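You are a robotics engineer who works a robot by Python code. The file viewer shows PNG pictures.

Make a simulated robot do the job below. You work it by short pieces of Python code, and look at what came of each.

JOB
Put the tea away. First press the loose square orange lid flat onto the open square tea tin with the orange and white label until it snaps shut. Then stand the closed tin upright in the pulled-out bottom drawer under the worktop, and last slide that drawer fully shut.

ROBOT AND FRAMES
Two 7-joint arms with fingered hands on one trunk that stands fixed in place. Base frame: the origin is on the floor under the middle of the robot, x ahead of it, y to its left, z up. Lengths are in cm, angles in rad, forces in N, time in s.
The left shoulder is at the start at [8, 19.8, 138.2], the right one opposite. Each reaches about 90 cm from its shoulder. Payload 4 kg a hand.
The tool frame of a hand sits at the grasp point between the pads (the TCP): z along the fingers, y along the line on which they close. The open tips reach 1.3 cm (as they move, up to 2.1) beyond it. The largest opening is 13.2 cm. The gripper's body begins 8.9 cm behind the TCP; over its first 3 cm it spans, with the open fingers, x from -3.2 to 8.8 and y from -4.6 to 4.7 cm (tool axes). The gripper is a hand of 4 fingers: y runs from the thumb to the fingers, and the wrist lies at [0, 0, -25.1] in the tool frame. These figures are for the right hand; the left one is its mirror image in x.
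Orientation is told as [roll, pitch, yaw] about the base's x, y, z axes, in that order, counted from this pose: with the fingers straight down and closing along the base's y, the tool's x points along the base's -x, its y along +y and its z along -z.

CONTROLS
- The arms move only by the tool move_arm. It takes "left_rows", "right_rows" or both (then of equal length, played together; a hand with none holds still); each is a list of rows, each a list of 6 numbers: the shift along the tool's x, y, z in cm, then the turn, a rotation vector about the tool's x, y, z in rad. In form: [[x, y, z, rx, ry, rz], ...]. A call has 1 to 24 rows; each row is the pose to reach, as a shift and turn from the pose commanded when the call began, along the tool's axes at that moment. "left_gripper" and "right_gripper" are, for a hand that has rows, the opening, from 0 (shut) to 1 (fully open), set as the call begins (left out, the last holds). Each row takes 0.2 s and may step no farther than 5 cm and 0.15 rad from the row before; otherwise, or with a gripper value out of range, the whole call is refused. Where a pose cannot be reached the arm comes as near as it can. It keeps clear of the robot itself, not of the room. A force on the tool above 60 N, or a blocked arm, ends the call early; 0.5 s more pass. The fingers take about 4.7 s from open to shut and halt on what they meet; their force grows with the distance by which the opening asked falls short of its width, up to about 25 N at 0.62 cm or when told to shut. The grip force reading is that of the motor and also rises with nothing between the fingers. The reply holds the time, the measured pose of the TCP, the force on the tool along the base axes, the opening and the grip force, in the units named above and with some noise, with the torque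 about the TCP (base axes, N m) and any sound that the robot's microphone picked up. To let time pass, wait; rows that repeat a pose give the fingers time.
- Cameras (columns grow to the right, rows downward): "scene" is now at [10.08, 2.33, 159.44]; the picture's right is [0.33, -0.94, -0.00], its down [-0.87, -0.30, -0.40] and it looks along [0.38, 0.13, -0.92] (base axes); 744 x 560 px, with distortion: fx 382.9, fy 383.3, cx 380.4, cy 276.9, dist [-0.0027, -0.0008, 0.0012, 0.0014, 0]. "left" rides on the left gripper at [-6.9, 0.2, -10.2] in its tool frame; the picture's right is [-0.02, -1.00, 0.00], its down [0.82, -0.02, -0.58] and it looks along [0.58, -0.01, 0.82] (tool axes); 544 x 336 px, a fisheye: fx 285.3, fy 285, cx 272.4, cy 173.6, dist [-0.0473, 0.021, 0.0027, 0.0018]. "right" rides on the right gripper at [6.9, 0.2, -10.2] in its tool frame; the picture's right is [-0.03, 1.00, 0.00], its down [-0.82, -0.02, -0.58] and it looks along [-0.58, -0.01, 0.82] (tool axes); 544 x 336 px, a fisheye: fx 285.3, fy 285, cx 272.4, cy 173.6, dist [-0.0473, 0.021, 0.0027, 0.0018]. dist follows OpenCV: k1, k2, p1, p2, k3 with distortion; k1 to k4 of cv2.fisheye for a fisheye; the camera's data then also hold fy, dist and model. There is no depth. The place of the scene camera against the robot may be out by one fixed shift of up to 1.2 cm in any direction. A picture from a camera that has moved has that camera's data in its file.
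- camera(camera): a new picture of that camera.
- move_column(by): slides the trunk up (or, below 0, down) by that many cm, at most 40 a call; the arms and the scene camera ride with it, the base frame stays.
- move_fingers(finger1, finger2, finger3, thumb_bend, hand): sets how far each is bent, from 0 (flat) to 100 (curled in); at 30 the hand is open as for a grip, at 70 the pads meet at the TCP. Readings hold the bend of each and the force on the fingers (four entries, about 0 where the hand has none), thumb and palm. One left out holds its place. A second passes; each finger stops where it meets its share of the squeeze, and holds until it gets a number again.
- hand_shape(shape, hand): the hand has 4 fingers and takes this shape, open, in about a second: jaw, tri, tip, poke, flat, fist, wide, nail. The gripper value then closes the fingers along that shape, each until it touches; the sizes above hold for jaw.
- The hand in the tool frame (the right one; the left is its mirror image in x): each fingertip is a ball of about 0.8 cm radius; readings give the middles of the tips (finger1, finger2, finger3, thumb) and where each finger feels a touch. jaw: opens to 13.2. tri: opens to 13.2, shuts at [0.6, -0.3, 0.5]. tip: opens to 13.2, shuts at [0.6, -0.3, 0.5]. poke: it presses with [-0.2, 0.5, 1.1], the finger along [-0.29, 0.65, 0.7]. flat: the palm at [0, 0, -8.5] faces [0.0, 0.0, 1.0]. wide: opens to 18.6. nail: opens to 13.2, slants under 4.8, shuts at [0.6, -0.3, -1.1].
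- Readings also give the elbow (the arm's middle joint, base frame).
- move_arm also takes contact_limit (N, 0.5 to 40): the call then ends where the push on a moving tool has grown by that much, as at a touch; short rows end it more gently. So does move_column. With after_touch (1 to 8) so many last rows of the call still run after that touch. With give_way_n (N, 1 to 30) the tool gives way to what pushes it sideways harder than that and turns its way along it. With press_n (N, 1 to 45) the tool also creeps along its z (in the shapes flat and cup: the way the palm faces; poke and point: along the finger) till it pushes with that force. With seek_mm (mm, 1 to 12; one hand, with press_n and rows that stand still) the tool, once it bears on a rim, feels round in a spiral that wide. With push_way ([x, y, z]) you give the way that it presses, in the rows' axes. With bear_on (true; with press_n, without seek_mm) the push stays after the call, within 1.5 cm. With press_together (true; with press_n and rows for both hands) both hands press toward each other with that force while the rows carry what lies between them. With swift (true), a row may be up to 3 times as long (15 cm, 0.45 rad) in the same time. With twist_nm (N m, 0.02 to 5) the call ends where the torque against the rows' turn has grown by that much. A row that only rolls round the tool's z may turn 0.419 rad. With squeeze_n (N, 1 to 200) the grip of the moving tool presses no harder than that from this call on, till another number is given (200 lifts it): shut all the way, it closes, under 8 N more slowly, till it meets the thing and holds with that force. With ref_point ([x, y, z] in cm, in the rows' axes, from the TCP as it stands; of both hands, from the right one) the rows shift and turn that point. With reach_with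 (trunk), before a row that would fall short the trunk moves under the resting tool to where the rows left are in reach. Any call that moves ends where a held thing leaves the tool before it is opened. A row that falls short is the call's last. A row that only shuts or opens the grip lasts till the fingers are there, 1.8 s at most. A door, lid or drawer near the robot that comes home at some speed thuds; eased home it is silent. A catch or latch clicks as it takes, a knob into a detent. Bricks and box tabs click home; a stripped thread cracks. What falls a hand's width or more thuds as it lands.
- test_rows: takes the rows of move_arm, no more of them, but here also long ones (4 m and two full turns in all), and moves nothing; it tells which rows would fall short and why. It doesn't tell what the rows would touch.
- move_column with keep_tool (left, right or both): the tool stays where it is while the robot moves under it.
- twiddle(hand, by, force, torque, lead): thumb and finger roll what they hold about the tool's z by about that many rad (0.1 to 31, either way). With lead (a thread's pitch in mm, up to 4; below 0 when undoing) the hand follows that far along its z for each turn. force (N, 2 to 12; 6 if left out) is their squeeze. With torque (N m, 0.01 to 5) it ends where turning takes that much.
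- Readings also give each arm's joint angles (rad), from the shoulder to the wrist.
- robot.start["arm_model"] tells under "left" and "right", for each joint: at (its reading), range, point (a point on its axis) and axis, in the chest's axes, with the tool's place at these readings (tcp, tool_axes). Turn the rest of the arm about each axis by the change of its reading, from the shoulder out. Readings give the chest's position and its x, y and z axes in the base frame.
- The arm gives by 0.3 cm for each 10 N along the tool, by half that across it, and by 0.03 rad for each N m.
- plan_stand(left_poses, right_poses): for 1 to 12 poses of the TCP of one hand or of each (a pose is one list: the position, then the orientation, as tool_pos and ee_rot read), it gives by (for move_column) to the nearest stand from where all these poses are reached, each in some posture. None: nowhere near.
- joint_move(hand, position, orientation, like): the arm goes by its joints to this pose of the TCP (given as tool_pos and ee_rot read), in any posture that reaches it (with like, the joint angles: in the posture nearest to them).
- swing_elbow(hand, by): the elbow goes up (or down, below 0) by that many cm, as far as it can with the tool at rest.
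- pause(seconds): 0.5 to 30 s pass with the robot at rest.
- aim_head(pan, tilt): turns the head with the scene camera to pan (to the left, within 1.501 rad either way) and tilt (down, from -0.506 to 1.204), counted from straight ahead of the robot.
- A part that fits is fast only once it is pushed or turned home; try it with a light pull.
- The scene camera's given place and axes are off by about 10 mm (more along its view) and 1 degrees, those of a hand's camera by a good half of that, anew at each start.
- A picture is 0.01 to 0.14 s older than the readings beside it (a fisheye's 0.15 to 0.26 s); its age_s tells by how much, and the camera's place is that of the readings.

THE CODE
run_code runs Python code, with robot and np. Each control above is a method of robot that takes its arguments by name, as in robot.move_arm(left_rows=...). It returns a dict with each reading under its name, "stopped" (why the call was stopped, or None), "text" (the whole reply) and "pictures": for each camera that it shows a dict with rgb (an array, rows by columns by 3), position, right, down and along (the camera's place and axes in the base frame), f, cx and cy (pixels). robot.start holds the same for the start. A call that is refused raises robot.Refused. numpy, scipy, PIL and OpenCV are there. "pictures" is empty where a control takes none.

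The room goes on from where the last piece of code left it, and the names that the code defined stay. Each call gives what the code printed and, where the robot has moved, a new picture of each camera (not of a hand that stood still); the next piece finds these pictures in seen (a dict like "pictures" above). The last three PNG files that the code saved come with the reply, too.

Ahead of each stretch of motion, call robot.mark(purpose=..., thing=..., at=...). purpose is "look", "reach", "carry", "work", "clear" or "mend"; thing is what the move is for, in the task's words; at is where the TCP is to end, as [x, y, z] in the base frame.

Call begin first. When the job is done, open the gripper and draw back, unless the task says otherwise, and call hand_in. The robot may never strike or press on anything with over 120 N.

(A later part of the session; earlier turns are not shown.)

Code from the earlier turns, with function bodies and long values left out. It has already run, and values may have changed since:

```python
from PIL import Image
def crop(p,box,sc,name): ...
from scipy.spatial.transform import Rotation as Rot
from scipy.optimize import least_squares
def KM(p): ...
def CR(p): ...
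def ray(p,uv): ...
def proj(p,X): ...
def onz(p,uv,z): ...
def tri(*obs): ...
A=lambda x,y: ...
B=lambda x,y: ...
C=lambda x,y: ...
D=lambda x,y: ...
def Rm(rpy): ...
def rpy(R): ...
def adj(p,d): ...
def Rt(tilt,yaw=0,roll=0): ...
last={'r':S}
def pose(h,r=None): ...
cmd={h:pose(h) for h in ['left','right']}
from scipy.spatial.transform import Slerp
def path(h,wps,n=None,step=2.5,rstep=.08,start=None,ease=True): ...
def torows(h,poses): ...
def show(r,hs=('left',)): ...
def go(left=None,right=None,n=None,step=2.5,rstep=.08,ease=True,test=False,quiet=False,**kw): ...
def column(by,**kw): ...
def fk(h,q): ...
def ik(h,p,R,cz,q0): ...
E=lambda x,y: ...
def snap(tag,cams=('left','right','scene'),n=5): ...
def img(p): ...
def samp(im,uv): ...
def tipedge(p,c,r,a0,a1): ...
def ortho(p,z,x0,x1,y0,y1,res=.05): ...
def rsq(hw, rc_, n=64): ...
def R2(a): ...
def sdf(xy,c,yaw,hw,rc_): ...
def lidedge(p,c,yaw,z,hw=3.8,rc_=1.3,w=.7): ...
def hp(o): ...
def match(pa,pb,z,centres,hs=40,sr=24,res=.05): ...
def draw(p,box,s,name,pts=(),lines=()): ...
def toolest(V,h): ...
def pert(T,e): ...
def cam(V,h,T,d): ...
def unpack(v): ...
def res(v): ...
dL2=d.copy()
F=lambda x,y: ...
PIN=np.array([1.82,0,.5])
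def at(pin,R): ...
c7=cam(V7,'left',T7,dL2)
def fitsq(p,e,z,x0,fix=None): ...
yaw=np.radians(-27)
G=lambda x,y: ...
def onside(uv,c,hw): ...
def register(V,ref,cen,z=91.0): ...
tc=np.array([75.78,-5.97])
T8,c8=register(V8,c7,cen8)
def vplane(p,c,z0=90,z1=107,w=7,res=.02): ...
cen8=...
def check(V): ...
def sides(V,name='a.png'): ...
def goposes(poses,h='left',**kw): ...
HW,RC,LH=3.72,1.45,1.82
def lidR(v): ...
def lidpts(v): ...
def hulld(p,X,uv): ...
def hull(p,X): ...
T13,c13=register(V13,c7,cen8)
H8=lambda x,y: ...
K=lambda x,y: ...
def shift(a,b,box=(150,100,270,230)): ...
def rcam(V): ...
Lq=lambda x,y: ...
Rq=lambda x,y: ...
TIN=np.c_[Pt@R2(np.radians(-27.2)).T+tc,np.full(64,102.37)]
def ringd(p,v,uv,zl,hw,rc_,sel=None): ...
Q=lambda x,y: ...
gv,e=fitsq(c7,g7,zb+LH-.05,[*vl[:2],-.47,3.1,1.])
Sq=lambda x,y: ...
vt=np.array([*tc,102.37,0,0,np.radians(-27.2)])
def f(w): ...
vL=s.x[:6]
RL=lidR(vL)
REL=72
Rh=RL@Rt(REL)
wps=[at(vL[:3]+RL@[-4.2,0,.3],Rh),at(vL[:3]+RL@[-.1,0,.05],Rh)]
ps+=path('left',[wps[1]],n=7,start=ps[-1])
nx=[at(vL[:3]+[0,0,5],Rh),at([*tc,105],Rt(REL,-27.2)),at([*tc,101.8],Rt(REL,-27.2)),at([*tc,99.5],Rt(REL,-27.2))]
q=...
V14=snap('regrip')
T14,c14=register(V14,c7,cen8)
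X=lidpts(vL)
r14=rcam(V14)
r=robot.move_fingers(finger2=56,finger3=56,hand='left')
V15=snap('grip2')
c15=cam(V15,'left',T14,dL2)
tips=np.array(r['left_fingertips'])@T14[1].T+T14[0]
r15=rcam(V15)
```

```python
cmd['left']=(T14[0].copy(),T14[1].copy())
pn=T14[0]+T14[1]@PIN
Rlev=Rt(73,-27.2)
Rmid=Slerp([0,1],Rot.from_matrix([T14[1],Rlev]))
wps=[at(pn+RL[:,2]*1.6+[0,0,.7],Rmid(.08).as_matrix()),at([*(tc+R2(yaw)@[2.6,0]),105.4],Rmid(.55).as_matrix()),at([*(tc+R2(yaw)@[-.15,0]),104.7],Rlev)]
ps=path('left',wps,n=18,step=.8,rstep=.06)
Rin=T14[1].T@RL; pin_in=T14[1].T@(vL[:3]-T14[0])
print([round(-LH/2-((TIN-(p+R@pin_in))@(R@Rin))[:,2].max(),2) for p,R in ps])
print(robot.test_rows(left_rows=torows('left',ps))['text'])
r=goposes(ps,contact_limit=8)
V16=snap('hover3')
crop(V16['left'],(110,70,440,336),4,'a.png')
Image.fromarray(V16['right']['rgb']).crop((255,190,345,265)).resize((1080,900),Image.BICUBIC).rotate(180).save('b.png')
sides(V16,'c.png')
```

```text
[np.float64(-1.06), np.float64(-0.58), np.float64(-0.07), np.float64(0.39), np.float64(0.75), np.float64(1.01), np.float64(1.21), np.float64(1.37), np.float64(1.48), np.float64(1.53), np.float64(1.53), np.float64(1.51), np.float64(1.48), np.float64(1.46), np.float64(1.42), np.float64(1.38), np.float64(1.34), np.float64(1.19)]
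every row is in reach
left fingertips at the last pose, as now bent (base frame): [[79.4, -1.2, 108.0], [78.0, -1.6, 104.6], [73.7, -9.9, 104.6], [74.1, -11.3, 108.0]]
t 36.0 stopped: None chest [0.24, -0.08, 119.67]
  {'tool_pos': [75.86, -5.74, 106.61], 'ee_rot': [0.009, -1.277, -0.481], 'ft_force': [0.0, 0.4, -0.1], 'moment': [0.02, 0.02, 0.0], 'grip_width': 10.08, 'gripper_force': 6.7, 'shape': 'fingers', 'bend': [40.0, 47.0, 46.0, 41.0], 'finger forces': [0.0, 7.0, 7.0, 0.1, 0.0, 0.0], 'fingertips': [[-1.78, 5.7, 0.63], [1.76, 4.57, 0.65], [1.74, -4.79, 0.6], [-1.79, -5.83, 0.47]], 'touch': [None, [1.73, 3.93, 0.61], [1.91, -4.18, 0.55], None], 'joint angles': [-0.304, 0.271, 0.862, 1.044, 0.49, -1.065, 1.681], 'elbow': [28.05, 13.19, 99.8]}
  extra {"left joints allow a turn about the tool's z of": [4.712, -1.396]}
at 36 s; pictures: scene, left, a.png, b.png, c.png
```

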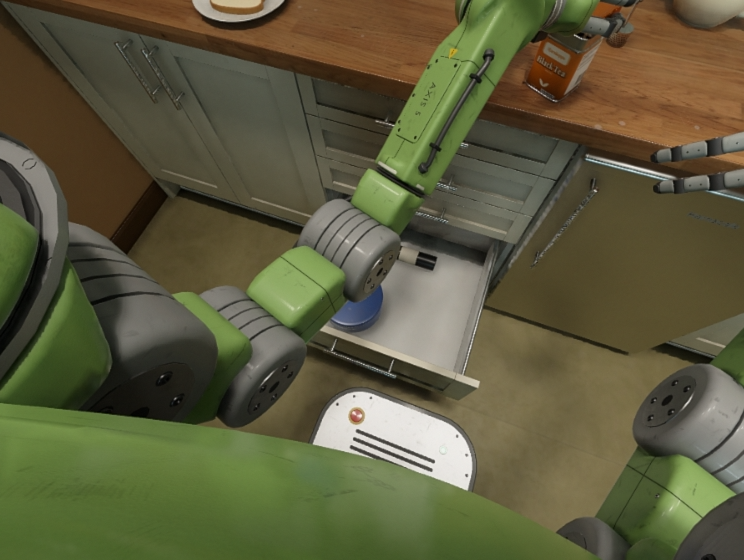

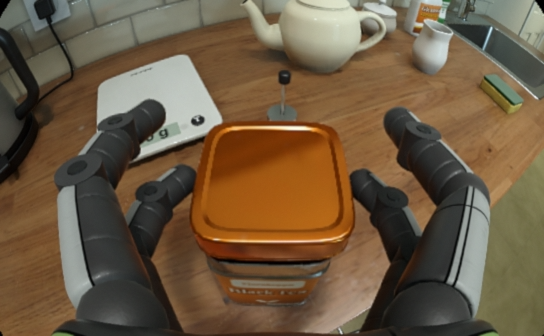

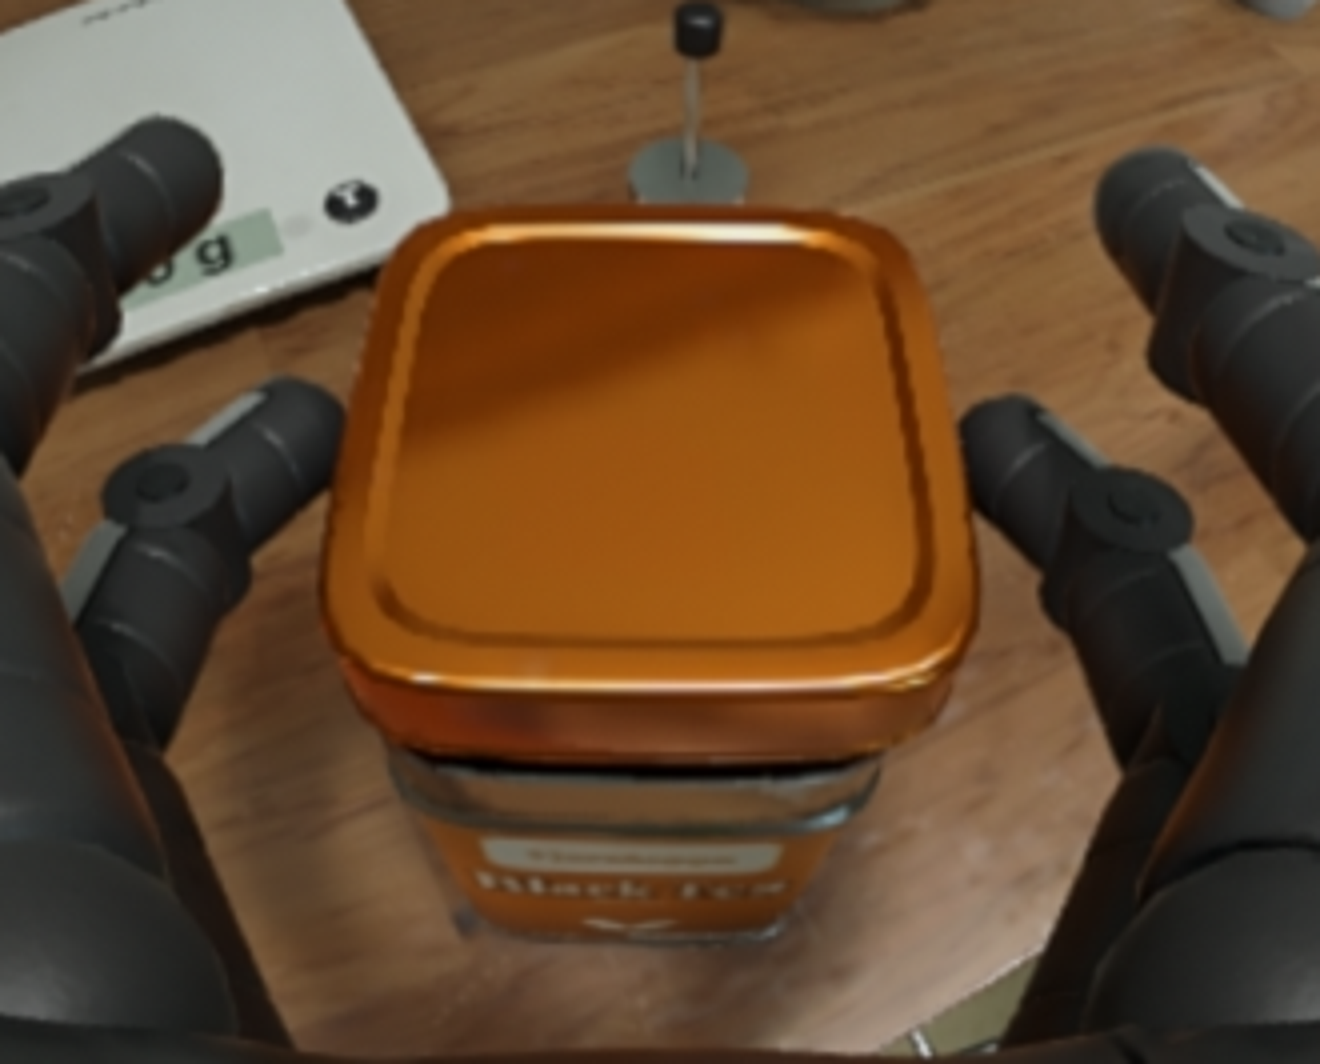

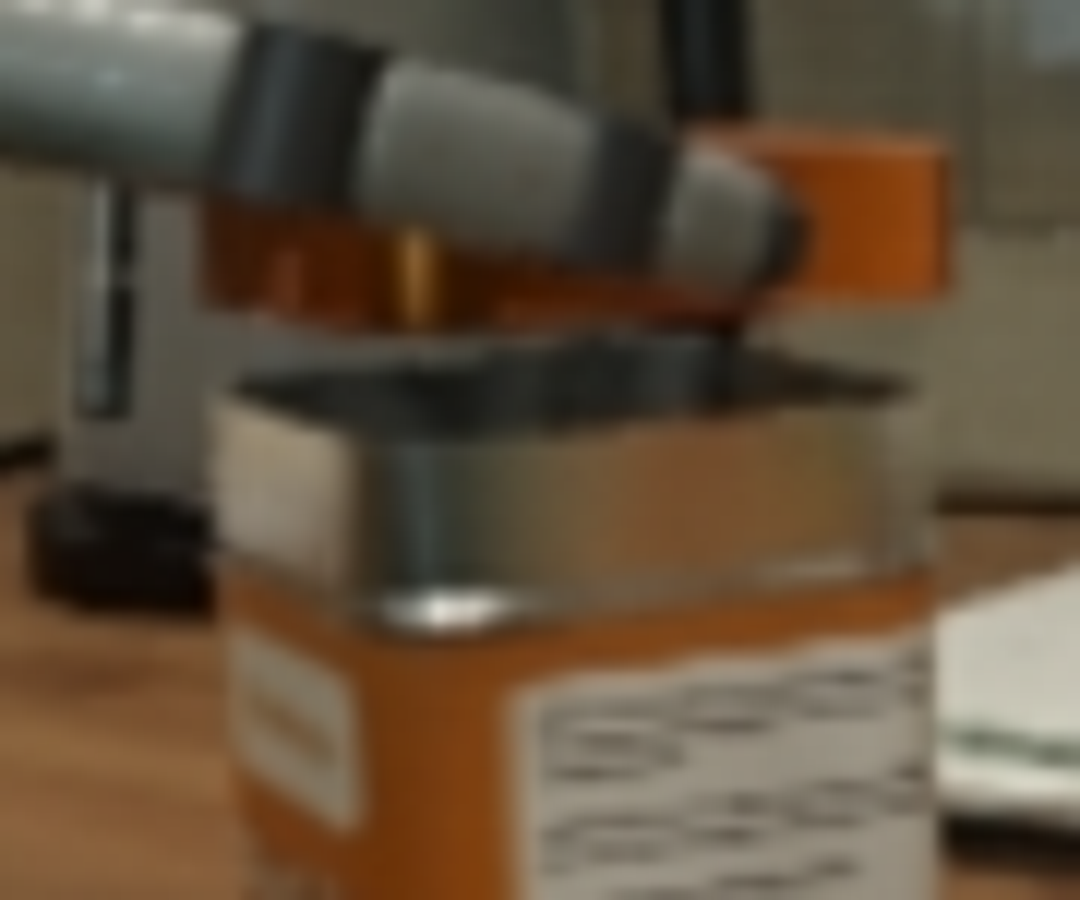

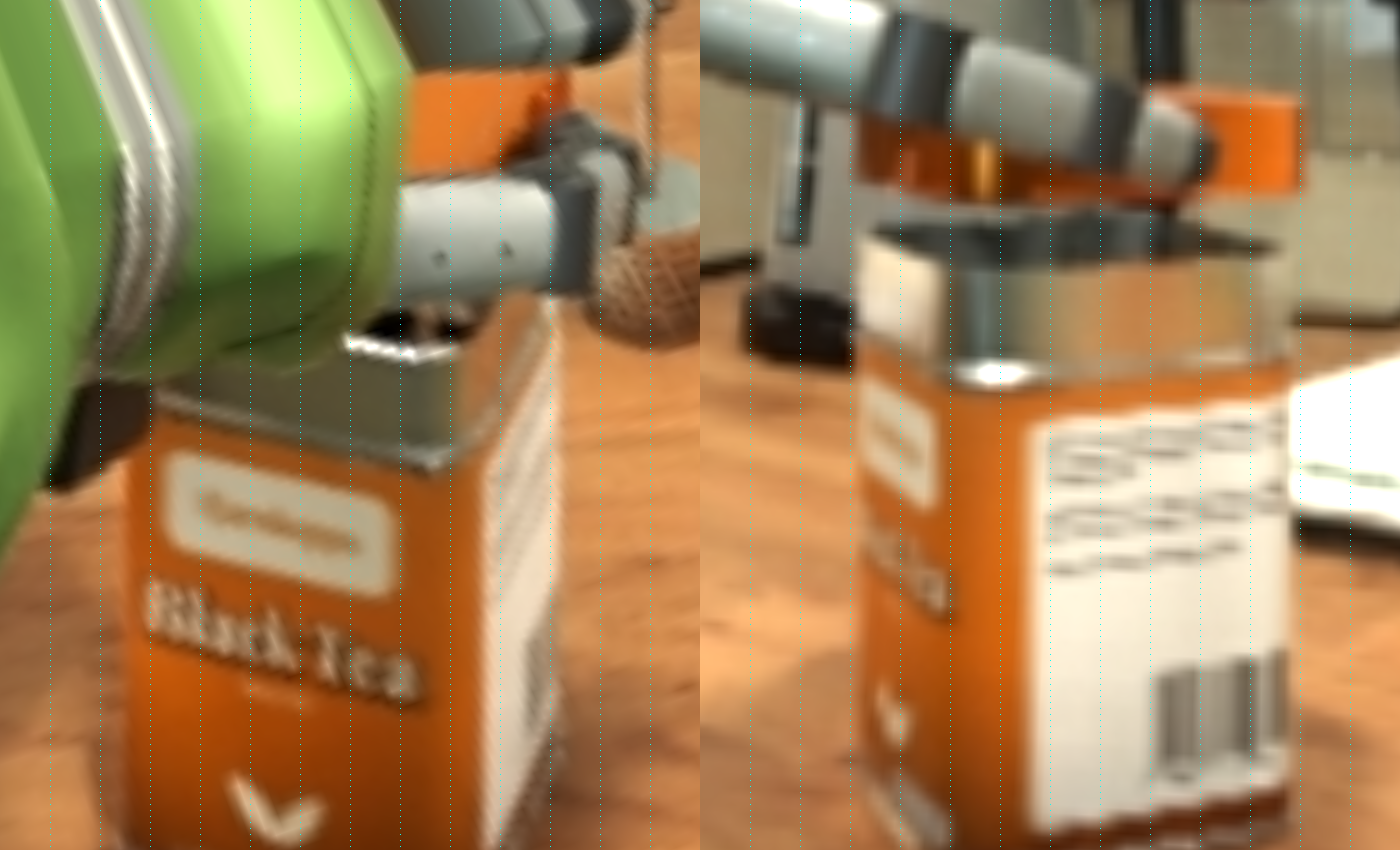

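```python
W=lambda x,y:(110+(x+.5)/4-.5,70+(y+.5)/4-.5)
T0_=toolest(V16,'left')
cen16=[tuple(tc+R2(yaw)@[a,b]) for a,b in [(14,-7),(16,-7),(14,-10),(16,-10),(11,-8),(16,-13),(8,-9),(9,8),(8,10),(10,-34),(12,-32),(14,-30),(15,-26),(16,-20)]]
ms=match(c8,cam(V16,'left',T0_,dL2),91,cen16,hs=26)
for m in ms: print((np.array(m[2])-tc)@R2(yaw),m[3]@R2(yaw),round(m[4],2))
Xa=onz(c8,[m[0] for m in ms],91)
ul=np.array([W(*q) for q in [(440,217),(500,205),(600,205),(700,207),(800,211),(860,221),(905,252),(930,305),(947,390),(962,470),(976,550),(976,610),(951,690),(925,733),(870,754),(780,761),(650,763),(520,758),(430,750),(380,728),(345,672),(319,590),(327,510),(345,420),(362,335),(385,265)]])
ug=[W(*q) for q in [(520,640),(620,643),(720,644),(820,643),(895,628),(926,560),(917,470),(902,380),(885,290),(400,610),(560,229),(660,230),(760,233),(405,340),(388,430),(374,520)]]
ur=np.array([H8(*q) for q in [(200,230),(203,280),(950,180),(948,260),(420,338),(520,331),(620,322),(820,306),(890,301),(290,320),(850,131),(780,125)]])
ush=[W(*q) for q in [(389,775),(410,805),(480,826),(560,831),(650,834),(740,835),(810,832),(860,812),(882,778)]]
urim=[W(*q) for q in [(480,771),(560,775),(650,777),(740,777)]]
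r16=rcam(V16)
def f(w):
    v=w[:6]; e=w[6:12]; c=cam(V16,'left',pert(T0_,e),dL2)
    return np.r_[e[:3]/.15,e[3:]/.003,(onz(c,[m[1] for m in ms],91)-Xa)[:,:2].ravel()/.08,hulld(c,lidpts(v),ul)/.5,ringd(c,v,ug,LH/2-.05,gv[3],gv[4])/1.,hulld(r16,lidpts(v),ur)/.4,
       ringd(c,vt,ush,-2.2,w[12],1.6,lambda P:P[:,0]<0)/.5,ringd(c,vt,urim,0,3.5,1.55,lambda P:P[:,0]<0)/.5,(w[12]-3.75)/.1]
s=least_squares(f,np.r_[tc,104.6,0,0,-.47,np.zeros(6),3.75],loss='soft_l1'); v16=s.x[:6]; T16=pert(T0_,s.x[6:12]); c16=cam(V16,'left',T16,dL2)
print(s.cost,v16[:3],np.degrees(v16[3:]),'to go',(tc-v16[:2])@R2(yaw),s.x[6:9],np.degrees(s.x[9:12]),s.x[12]); print(s.fun)
X=lidpts(v16); Ps_,_=rsq(s.x[12],1.6,64); SH=np.c_[Ps_@R2(vt[5]).T+tc,np.full(64,100.17)]
draw(c16,(170,100,380,320),5,'a.png',[],[proj(c16,X[:96]),proj(c16,X[96:192]),proj(c16,SH)])
draw(r16,(235,190,345,265),10,'b.png',ur,[proj(r16,X[:96]),proj(r16,X[96:192]),proj(r16,TIN)])
```

```text
[ 14. -10.] [0.23 0.11] 0.76
[ 16. -10.] [0.24 0.11] 0.77
[ 16. -13.] [0.21 0.19] 0.91
[ 10. -34.] [0.19 0.06] 0.98
[ 12. -32.] [0.22 0.09] 0.69
[ 14. -30.] [0.17 0.08] 0.95
45.12910680523293 [ 75.73  -6.06 104.46] [ -0.42   0.34 -26.83] to go [0.  0.1] [-0.17 -0.23 -0.01] [0.23 0.18 0.05] 3.7427131825525257
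[-1.13 -1.55 -0.04  1.33  1.02  0.29 -0.04 -1.22 -0.09 -1.16  0.06  0.09  0.05 -0.12  0.33  0.02 -0.38  0.31 -0.84 -0.1   0.16  0.03 -0.48 -0.43
 -1.07 -0.5  -0.56 -0.52 -0.42 -3.1   2.73  4.14 -0.7  -0.12  0.88  0.04 -0.62  0.68 -0.28 -2.07  0.25  0.22  0.86 -1.43 -0.1  -0.24 -0.2   0.01
 -0.31 -0.88 -1.81 -1.55 -1.12  1.24 -1.56 -1.64 -1.48 -1.95 -2.15 -1.92 -0.61 -0.85  1.47  0.93  0.42  0.02 -0.35 -0.66 -0.65 -0.49  0.16  0.35
 -2.02 -1.71  3.78  3.33  3.2   3.1   2.37 -1.99 -2.3  -0.58 -0.7  -0.35  0.17 -0.07]
at 36 s; pictures: a.png, b.png
```

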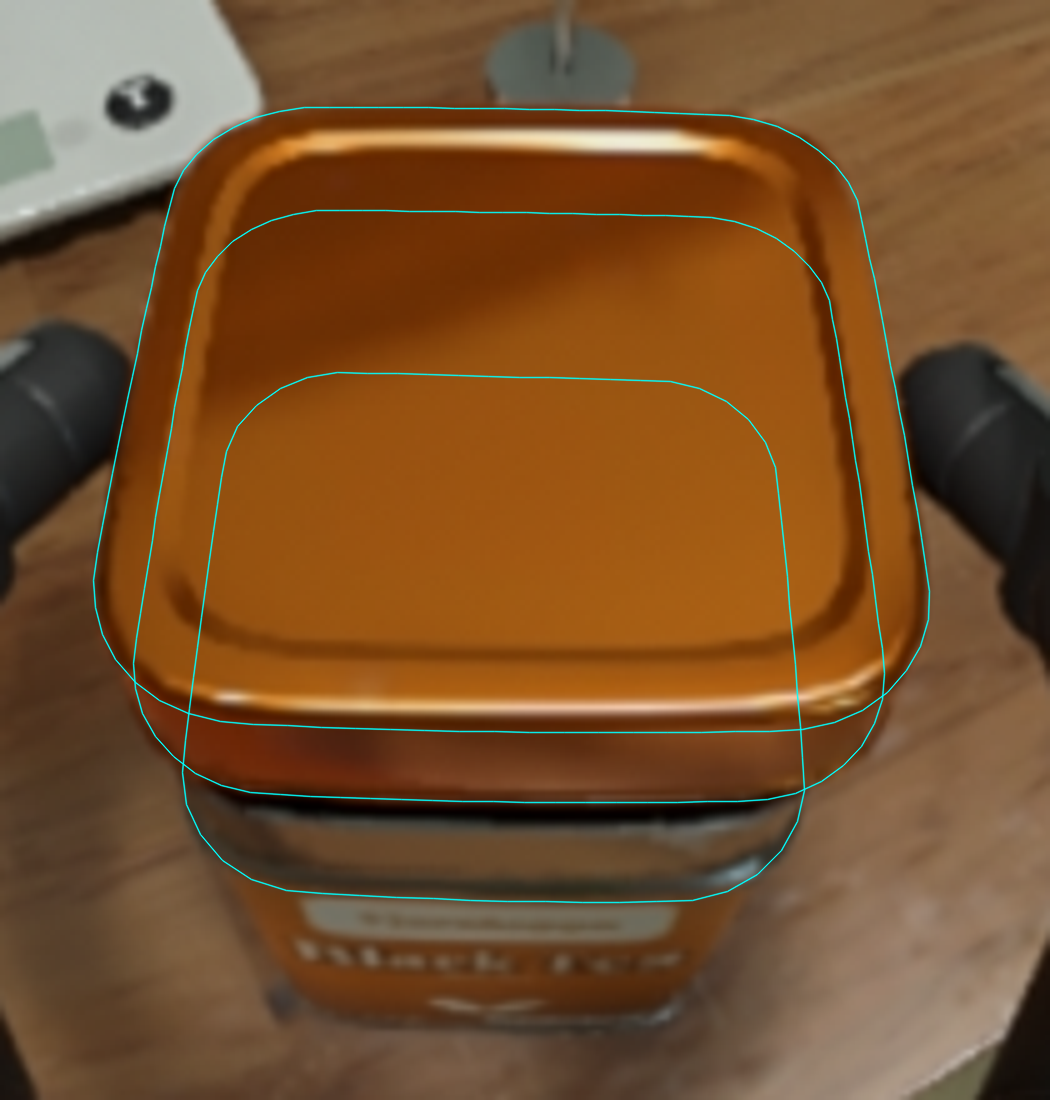

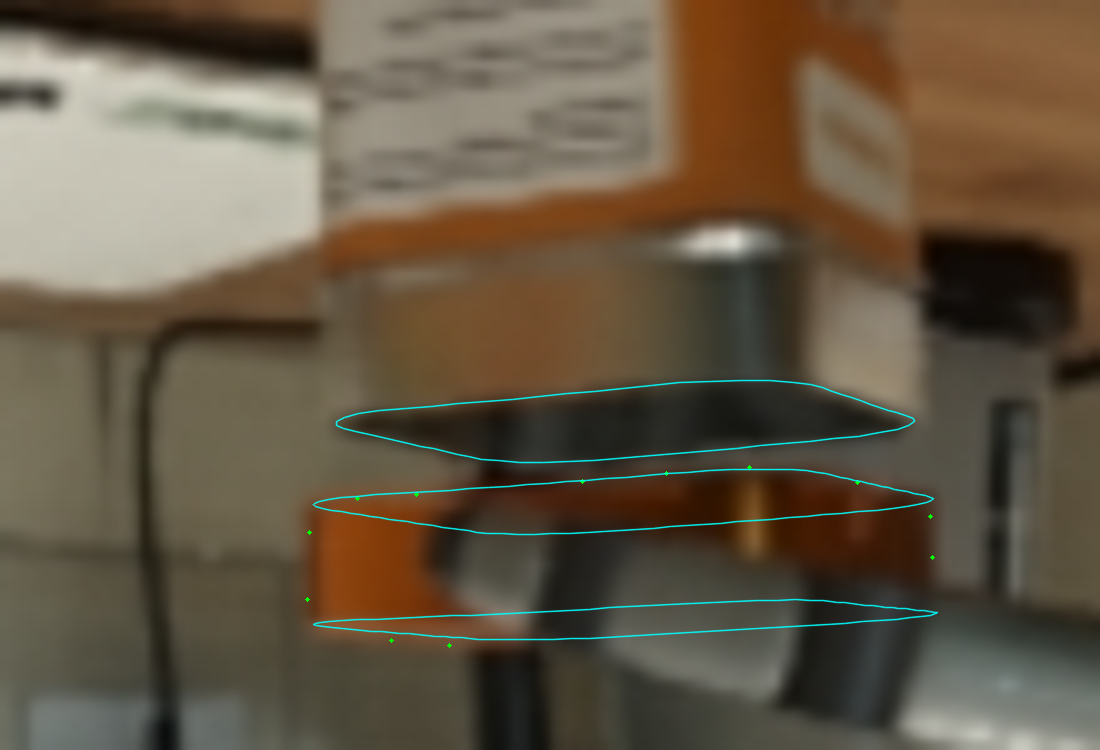

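```python
robot.mark(purpose='mend',thing='orange lid back onto the tea tin',at=[75.8,-5.7,104.0])
cmd['left']=(T16[0].copy(),T16[1].copy())
dRot=Rot.from_euler('z',vt[5]).as_matrix()@lidR(v16).T
Rn=dRot@T16[1]; pn=T16[0]+T16[1]@PIN+np.r_[R2(yaw)@[-.08,.12],0]
ps=[at(pn+[0,0,-dz],Rn) for dz in np.r_[.3,.6,np.arange(.85,3.2,.17)]]
r=goposes(ps,contact_limit=4)
V17=snap('set2')
crop(V17['left'],(110,70,440,336),4,'a.png')
sides(V17,'c.png')
```

```text
t 39.9 stopped: stopped in row 16 (left hand): the force on the tool changed by as much as was asked; the commanded pose now lies on the row's line, as far along as the tool got chest [0.23, -0.07, 119.66]
  {'tool_pos': [75.68, -5.56, 103.91], 'ee_rot': [0.044, -1.286, -0.521], 'ft_force': [0.6, 0.3, 1.5], 'moment': [0.02, -0.02, -0.02], 'grip_width': 10.08, 'gripper_force': 7.2, 'shape': 'fingers', 'bend': [40.0, 47.0, 46.0, 41.0], 'finger forces': [0.0, 7.6, 7.0, 0.0, 0.0, 0.0], 'fingertips': [[-1.78, 5.7, 0.63], [1.76, 4.57, 0.65], [1.74, -4.79, 0.6], [-1.79, -5.83, 0.47]], 'touch': [None, [1.77, 4.05, 0.52], [1.88, -4.12, 0.56], None], 'joint angles': [-0.298, 0.232, 0.831, 1.058, 0.492, -0.993, 1.62], 'elbow': [27.17, 14.03, 98.34]}
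  extra {"left joints allow a turn about the tool's z of": [4.712, -1.396], 'stopped in row 16 (left hand)': "the force on the tool changed by as much as was asked; the commanded pose now lies on the row's line, as far along as the tool got"}
at 40 s; pictures: scene, left, a.png, c.png
```

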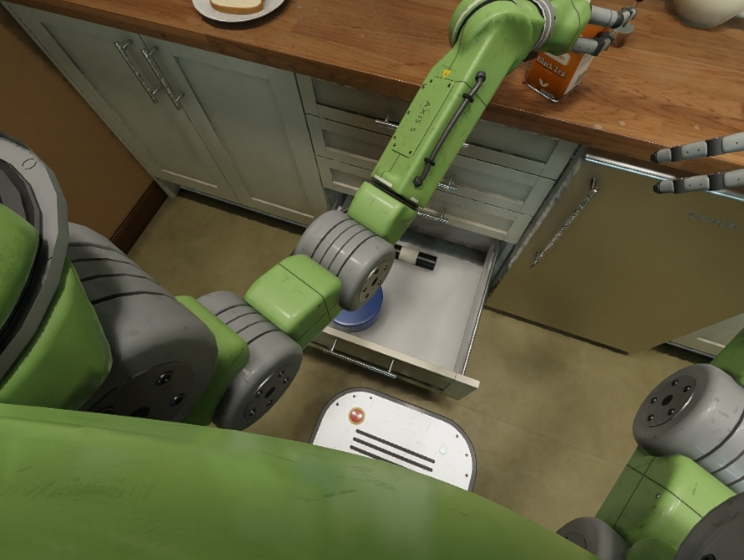

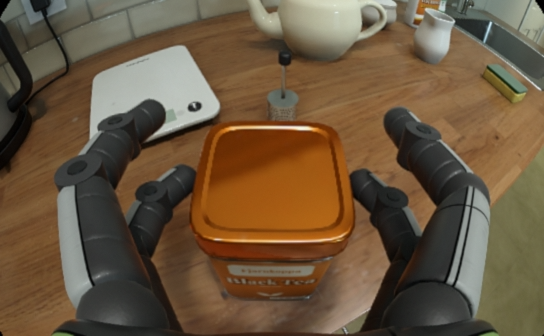

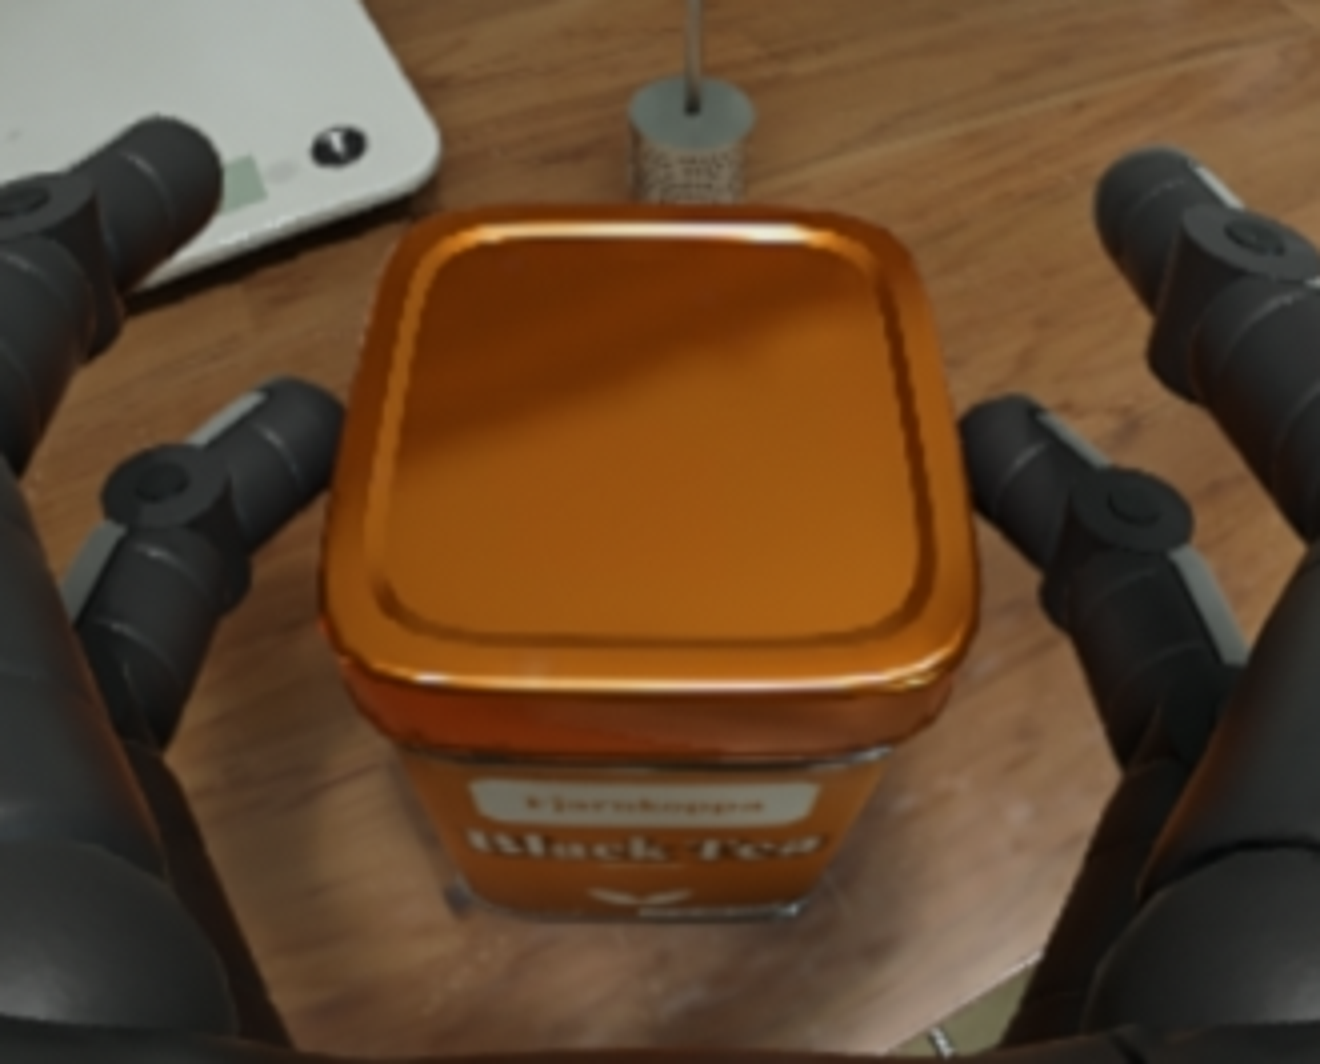

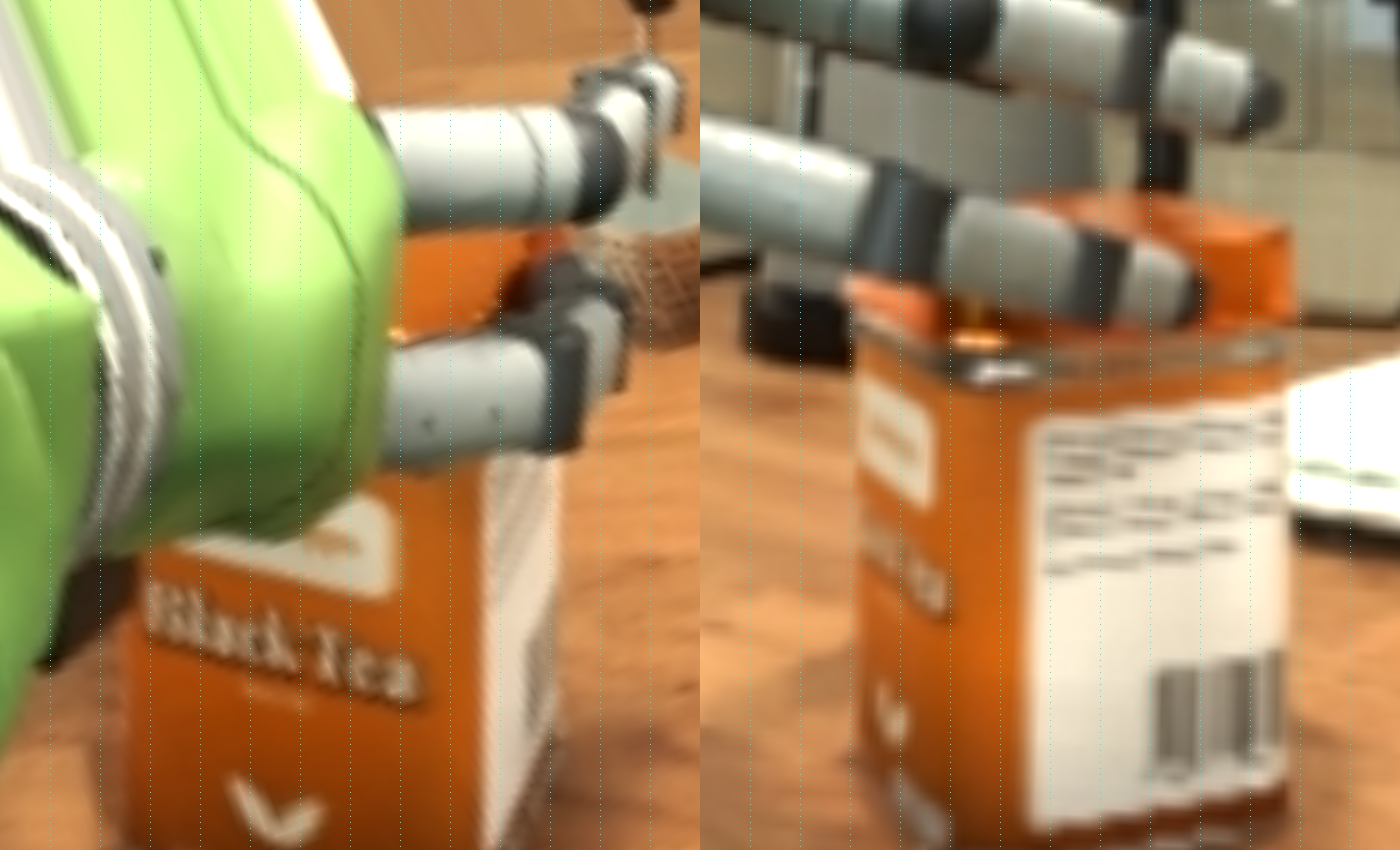

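```python
robot.mark(purpose='work',thing='press the orange lid onto the tea tin',at=[74.5,-5.0,101.6])
r=robot.move_fingers(finger1=68,finger2=37,finger3=37,thumb_bend=68,hand='left'); last['r']=r; show(r)
V18=snap('swap')
crop(V18['left'],(110,70,440,336),4,'a.png')
sides(V18,'c.png')
```

```text
t 41.1 stopped: None chest [0.24, -0.08, 119.66]
  {'tool_pos': [75.68, -5.57, 103.86], 'ee_rot': [0.039, -1.284, -0.518], 'ft_force': [-0.4, 0.7, 0.1], 'mean force': [0.06, -0.05, 0.25], 'moment': [0.0, 0.0, 0.01], 'grip_width': 1.67, 'gripper_force': 0.1, 'shape': 'fingers', 'bend': [62.0, 37.0, 37.0, 68.0], 'finger forces': [0.0, 0.0, 0.0, 0.1, 0.1, 0.0], 'fingertips': [[-1.81, 2.11, 0.68], [1.82, 6.32, 0.58], [1.71, -6.32, 0.48], [-1.78, -1.11, 0.5]], 'joint angles': [-0.298, 0.23, 0.831, 1.058, 0.494, -0.993, 1.62], 'elbow': [27.17, 14.03, 98.34]}
at 41 s; pictures: scene, left, a.png, c.png
```

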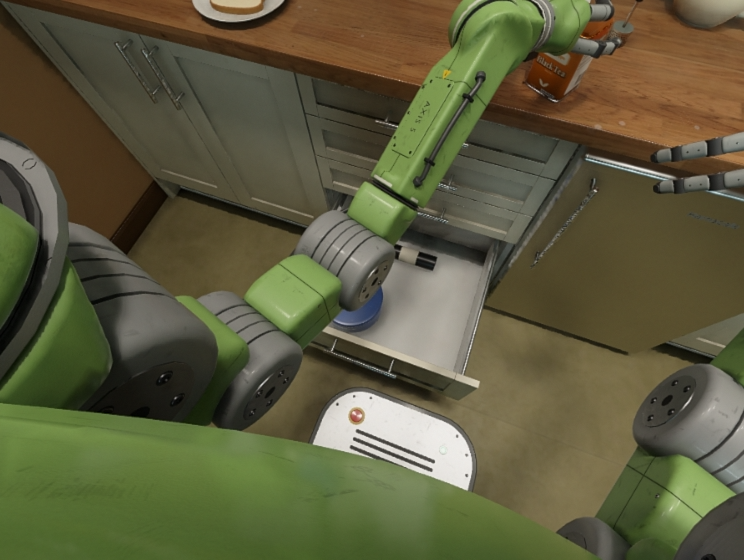

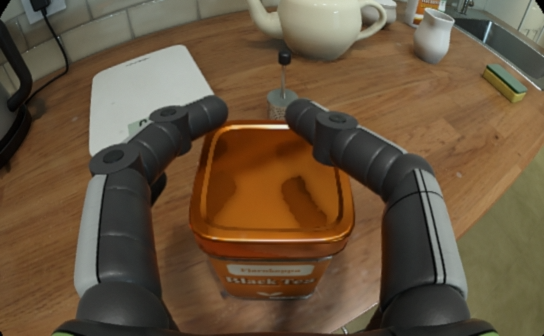

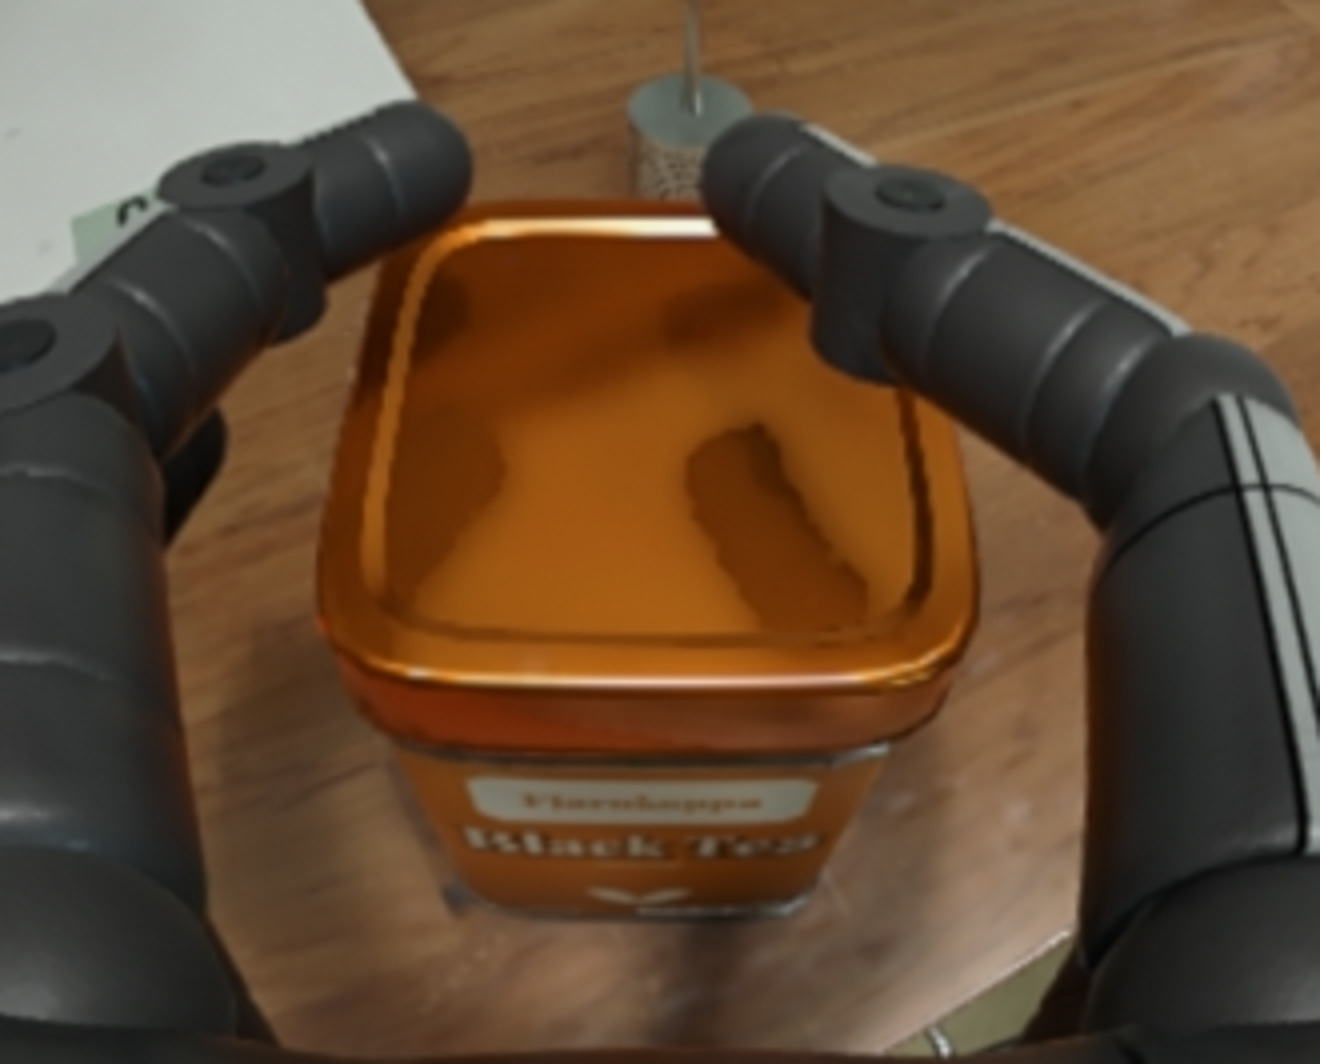

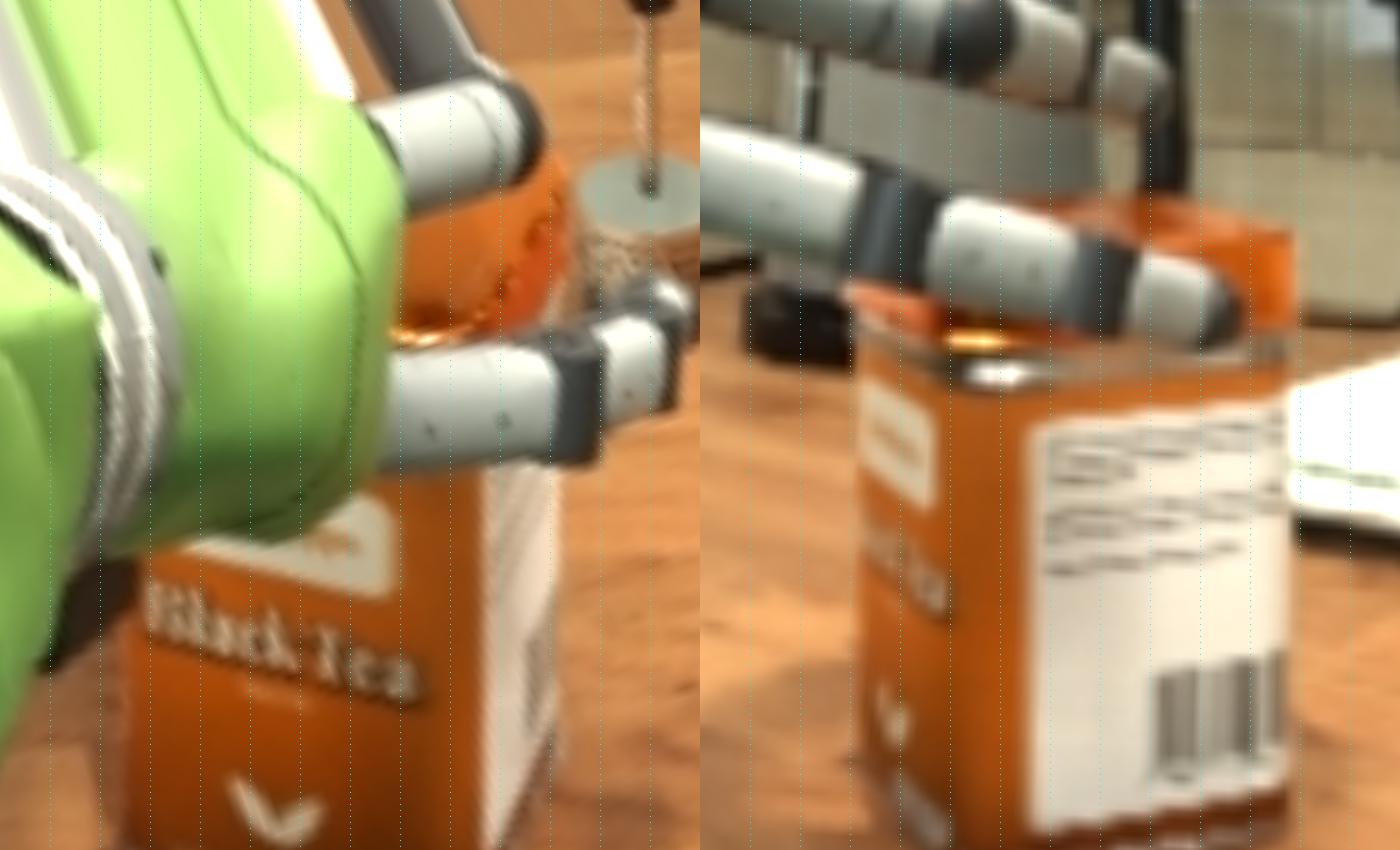

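```python
OFF=np.array([-.16,-.27,0])
Te=toolest(V18,'left'); cmd['left']=(Te[0]+OFF,Rn); print(cmd['left'][0]+Rn@PIN,pn)
UP=np.array([-1.8,.3,.58]); Rp=Rt(64,-27.2)
up=lambda p,R:(np.array(p,float)-R@UP,R)
tcp_=tc+R2(yaw)@[-.1,0]
ps=path('left',[up([*tcp_,104.2],Rp)],n=5)+[up([*tcp_,z],Rp) for z in np.arange(104.0,103.0,-.17)]
r=goposes(ps,contact_limit=4)
V19=snap('touch')
crop(V19['left'],(110,30,440,296),4,'a.png')
sides(V19,'c.png')
```

```text
[ 75.43  -5.86 101.99] [ 75.62  -5.82 104.65]
t 44.1 stopped: stopped in row 11 (left hand): the force on the tool changed by as much as was asked; the commanded pose now lies on the row's line, as far along as the tool got chest [0.24, -0.07, 119.66]
  {'tool_pos': [74.66, -5.27, 102.16], 'ee_rot': [0.0, -1.124, -0.481], 'ft_force': [0.1, 0.5, 0.8], 'moment': [-0.01, 0.04, 0.02], 'grip_width': 0.61, 'gripper_force': 0.3, 'shape': 'fingers', 'bend': [69.0, 37.0, 37.0, 68.0], 'finger forces': [0.7, 0.1, 0.1, 0.0, 0.1, 0.0], 'fingertips': [[-1.87, 1.04, 0.57], [1.78, 6.26, 0.47], [1.71, -6.32, 0.48], [-1.78, -1.11, 0.5]], 'touch': [[-1.43, 0.81, 1.51], None, None, None], 'joint angles': [-0.304, 0.25, 0.894, 0.998, 0.518, -1.21, 1.731], 'elbow': [28.19, 13.34, 99.35]}
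  extra {"left joints allow a turn about the tool's z of": [4.712, -1.222], 'stopped in row 11 (left hand)': "the force on the tool changed by as much as was asked; the commanded pose now lies on the row's line, as far along as the tool got"}
at 44 s; pictures: scene, left, a.png, c.png
```

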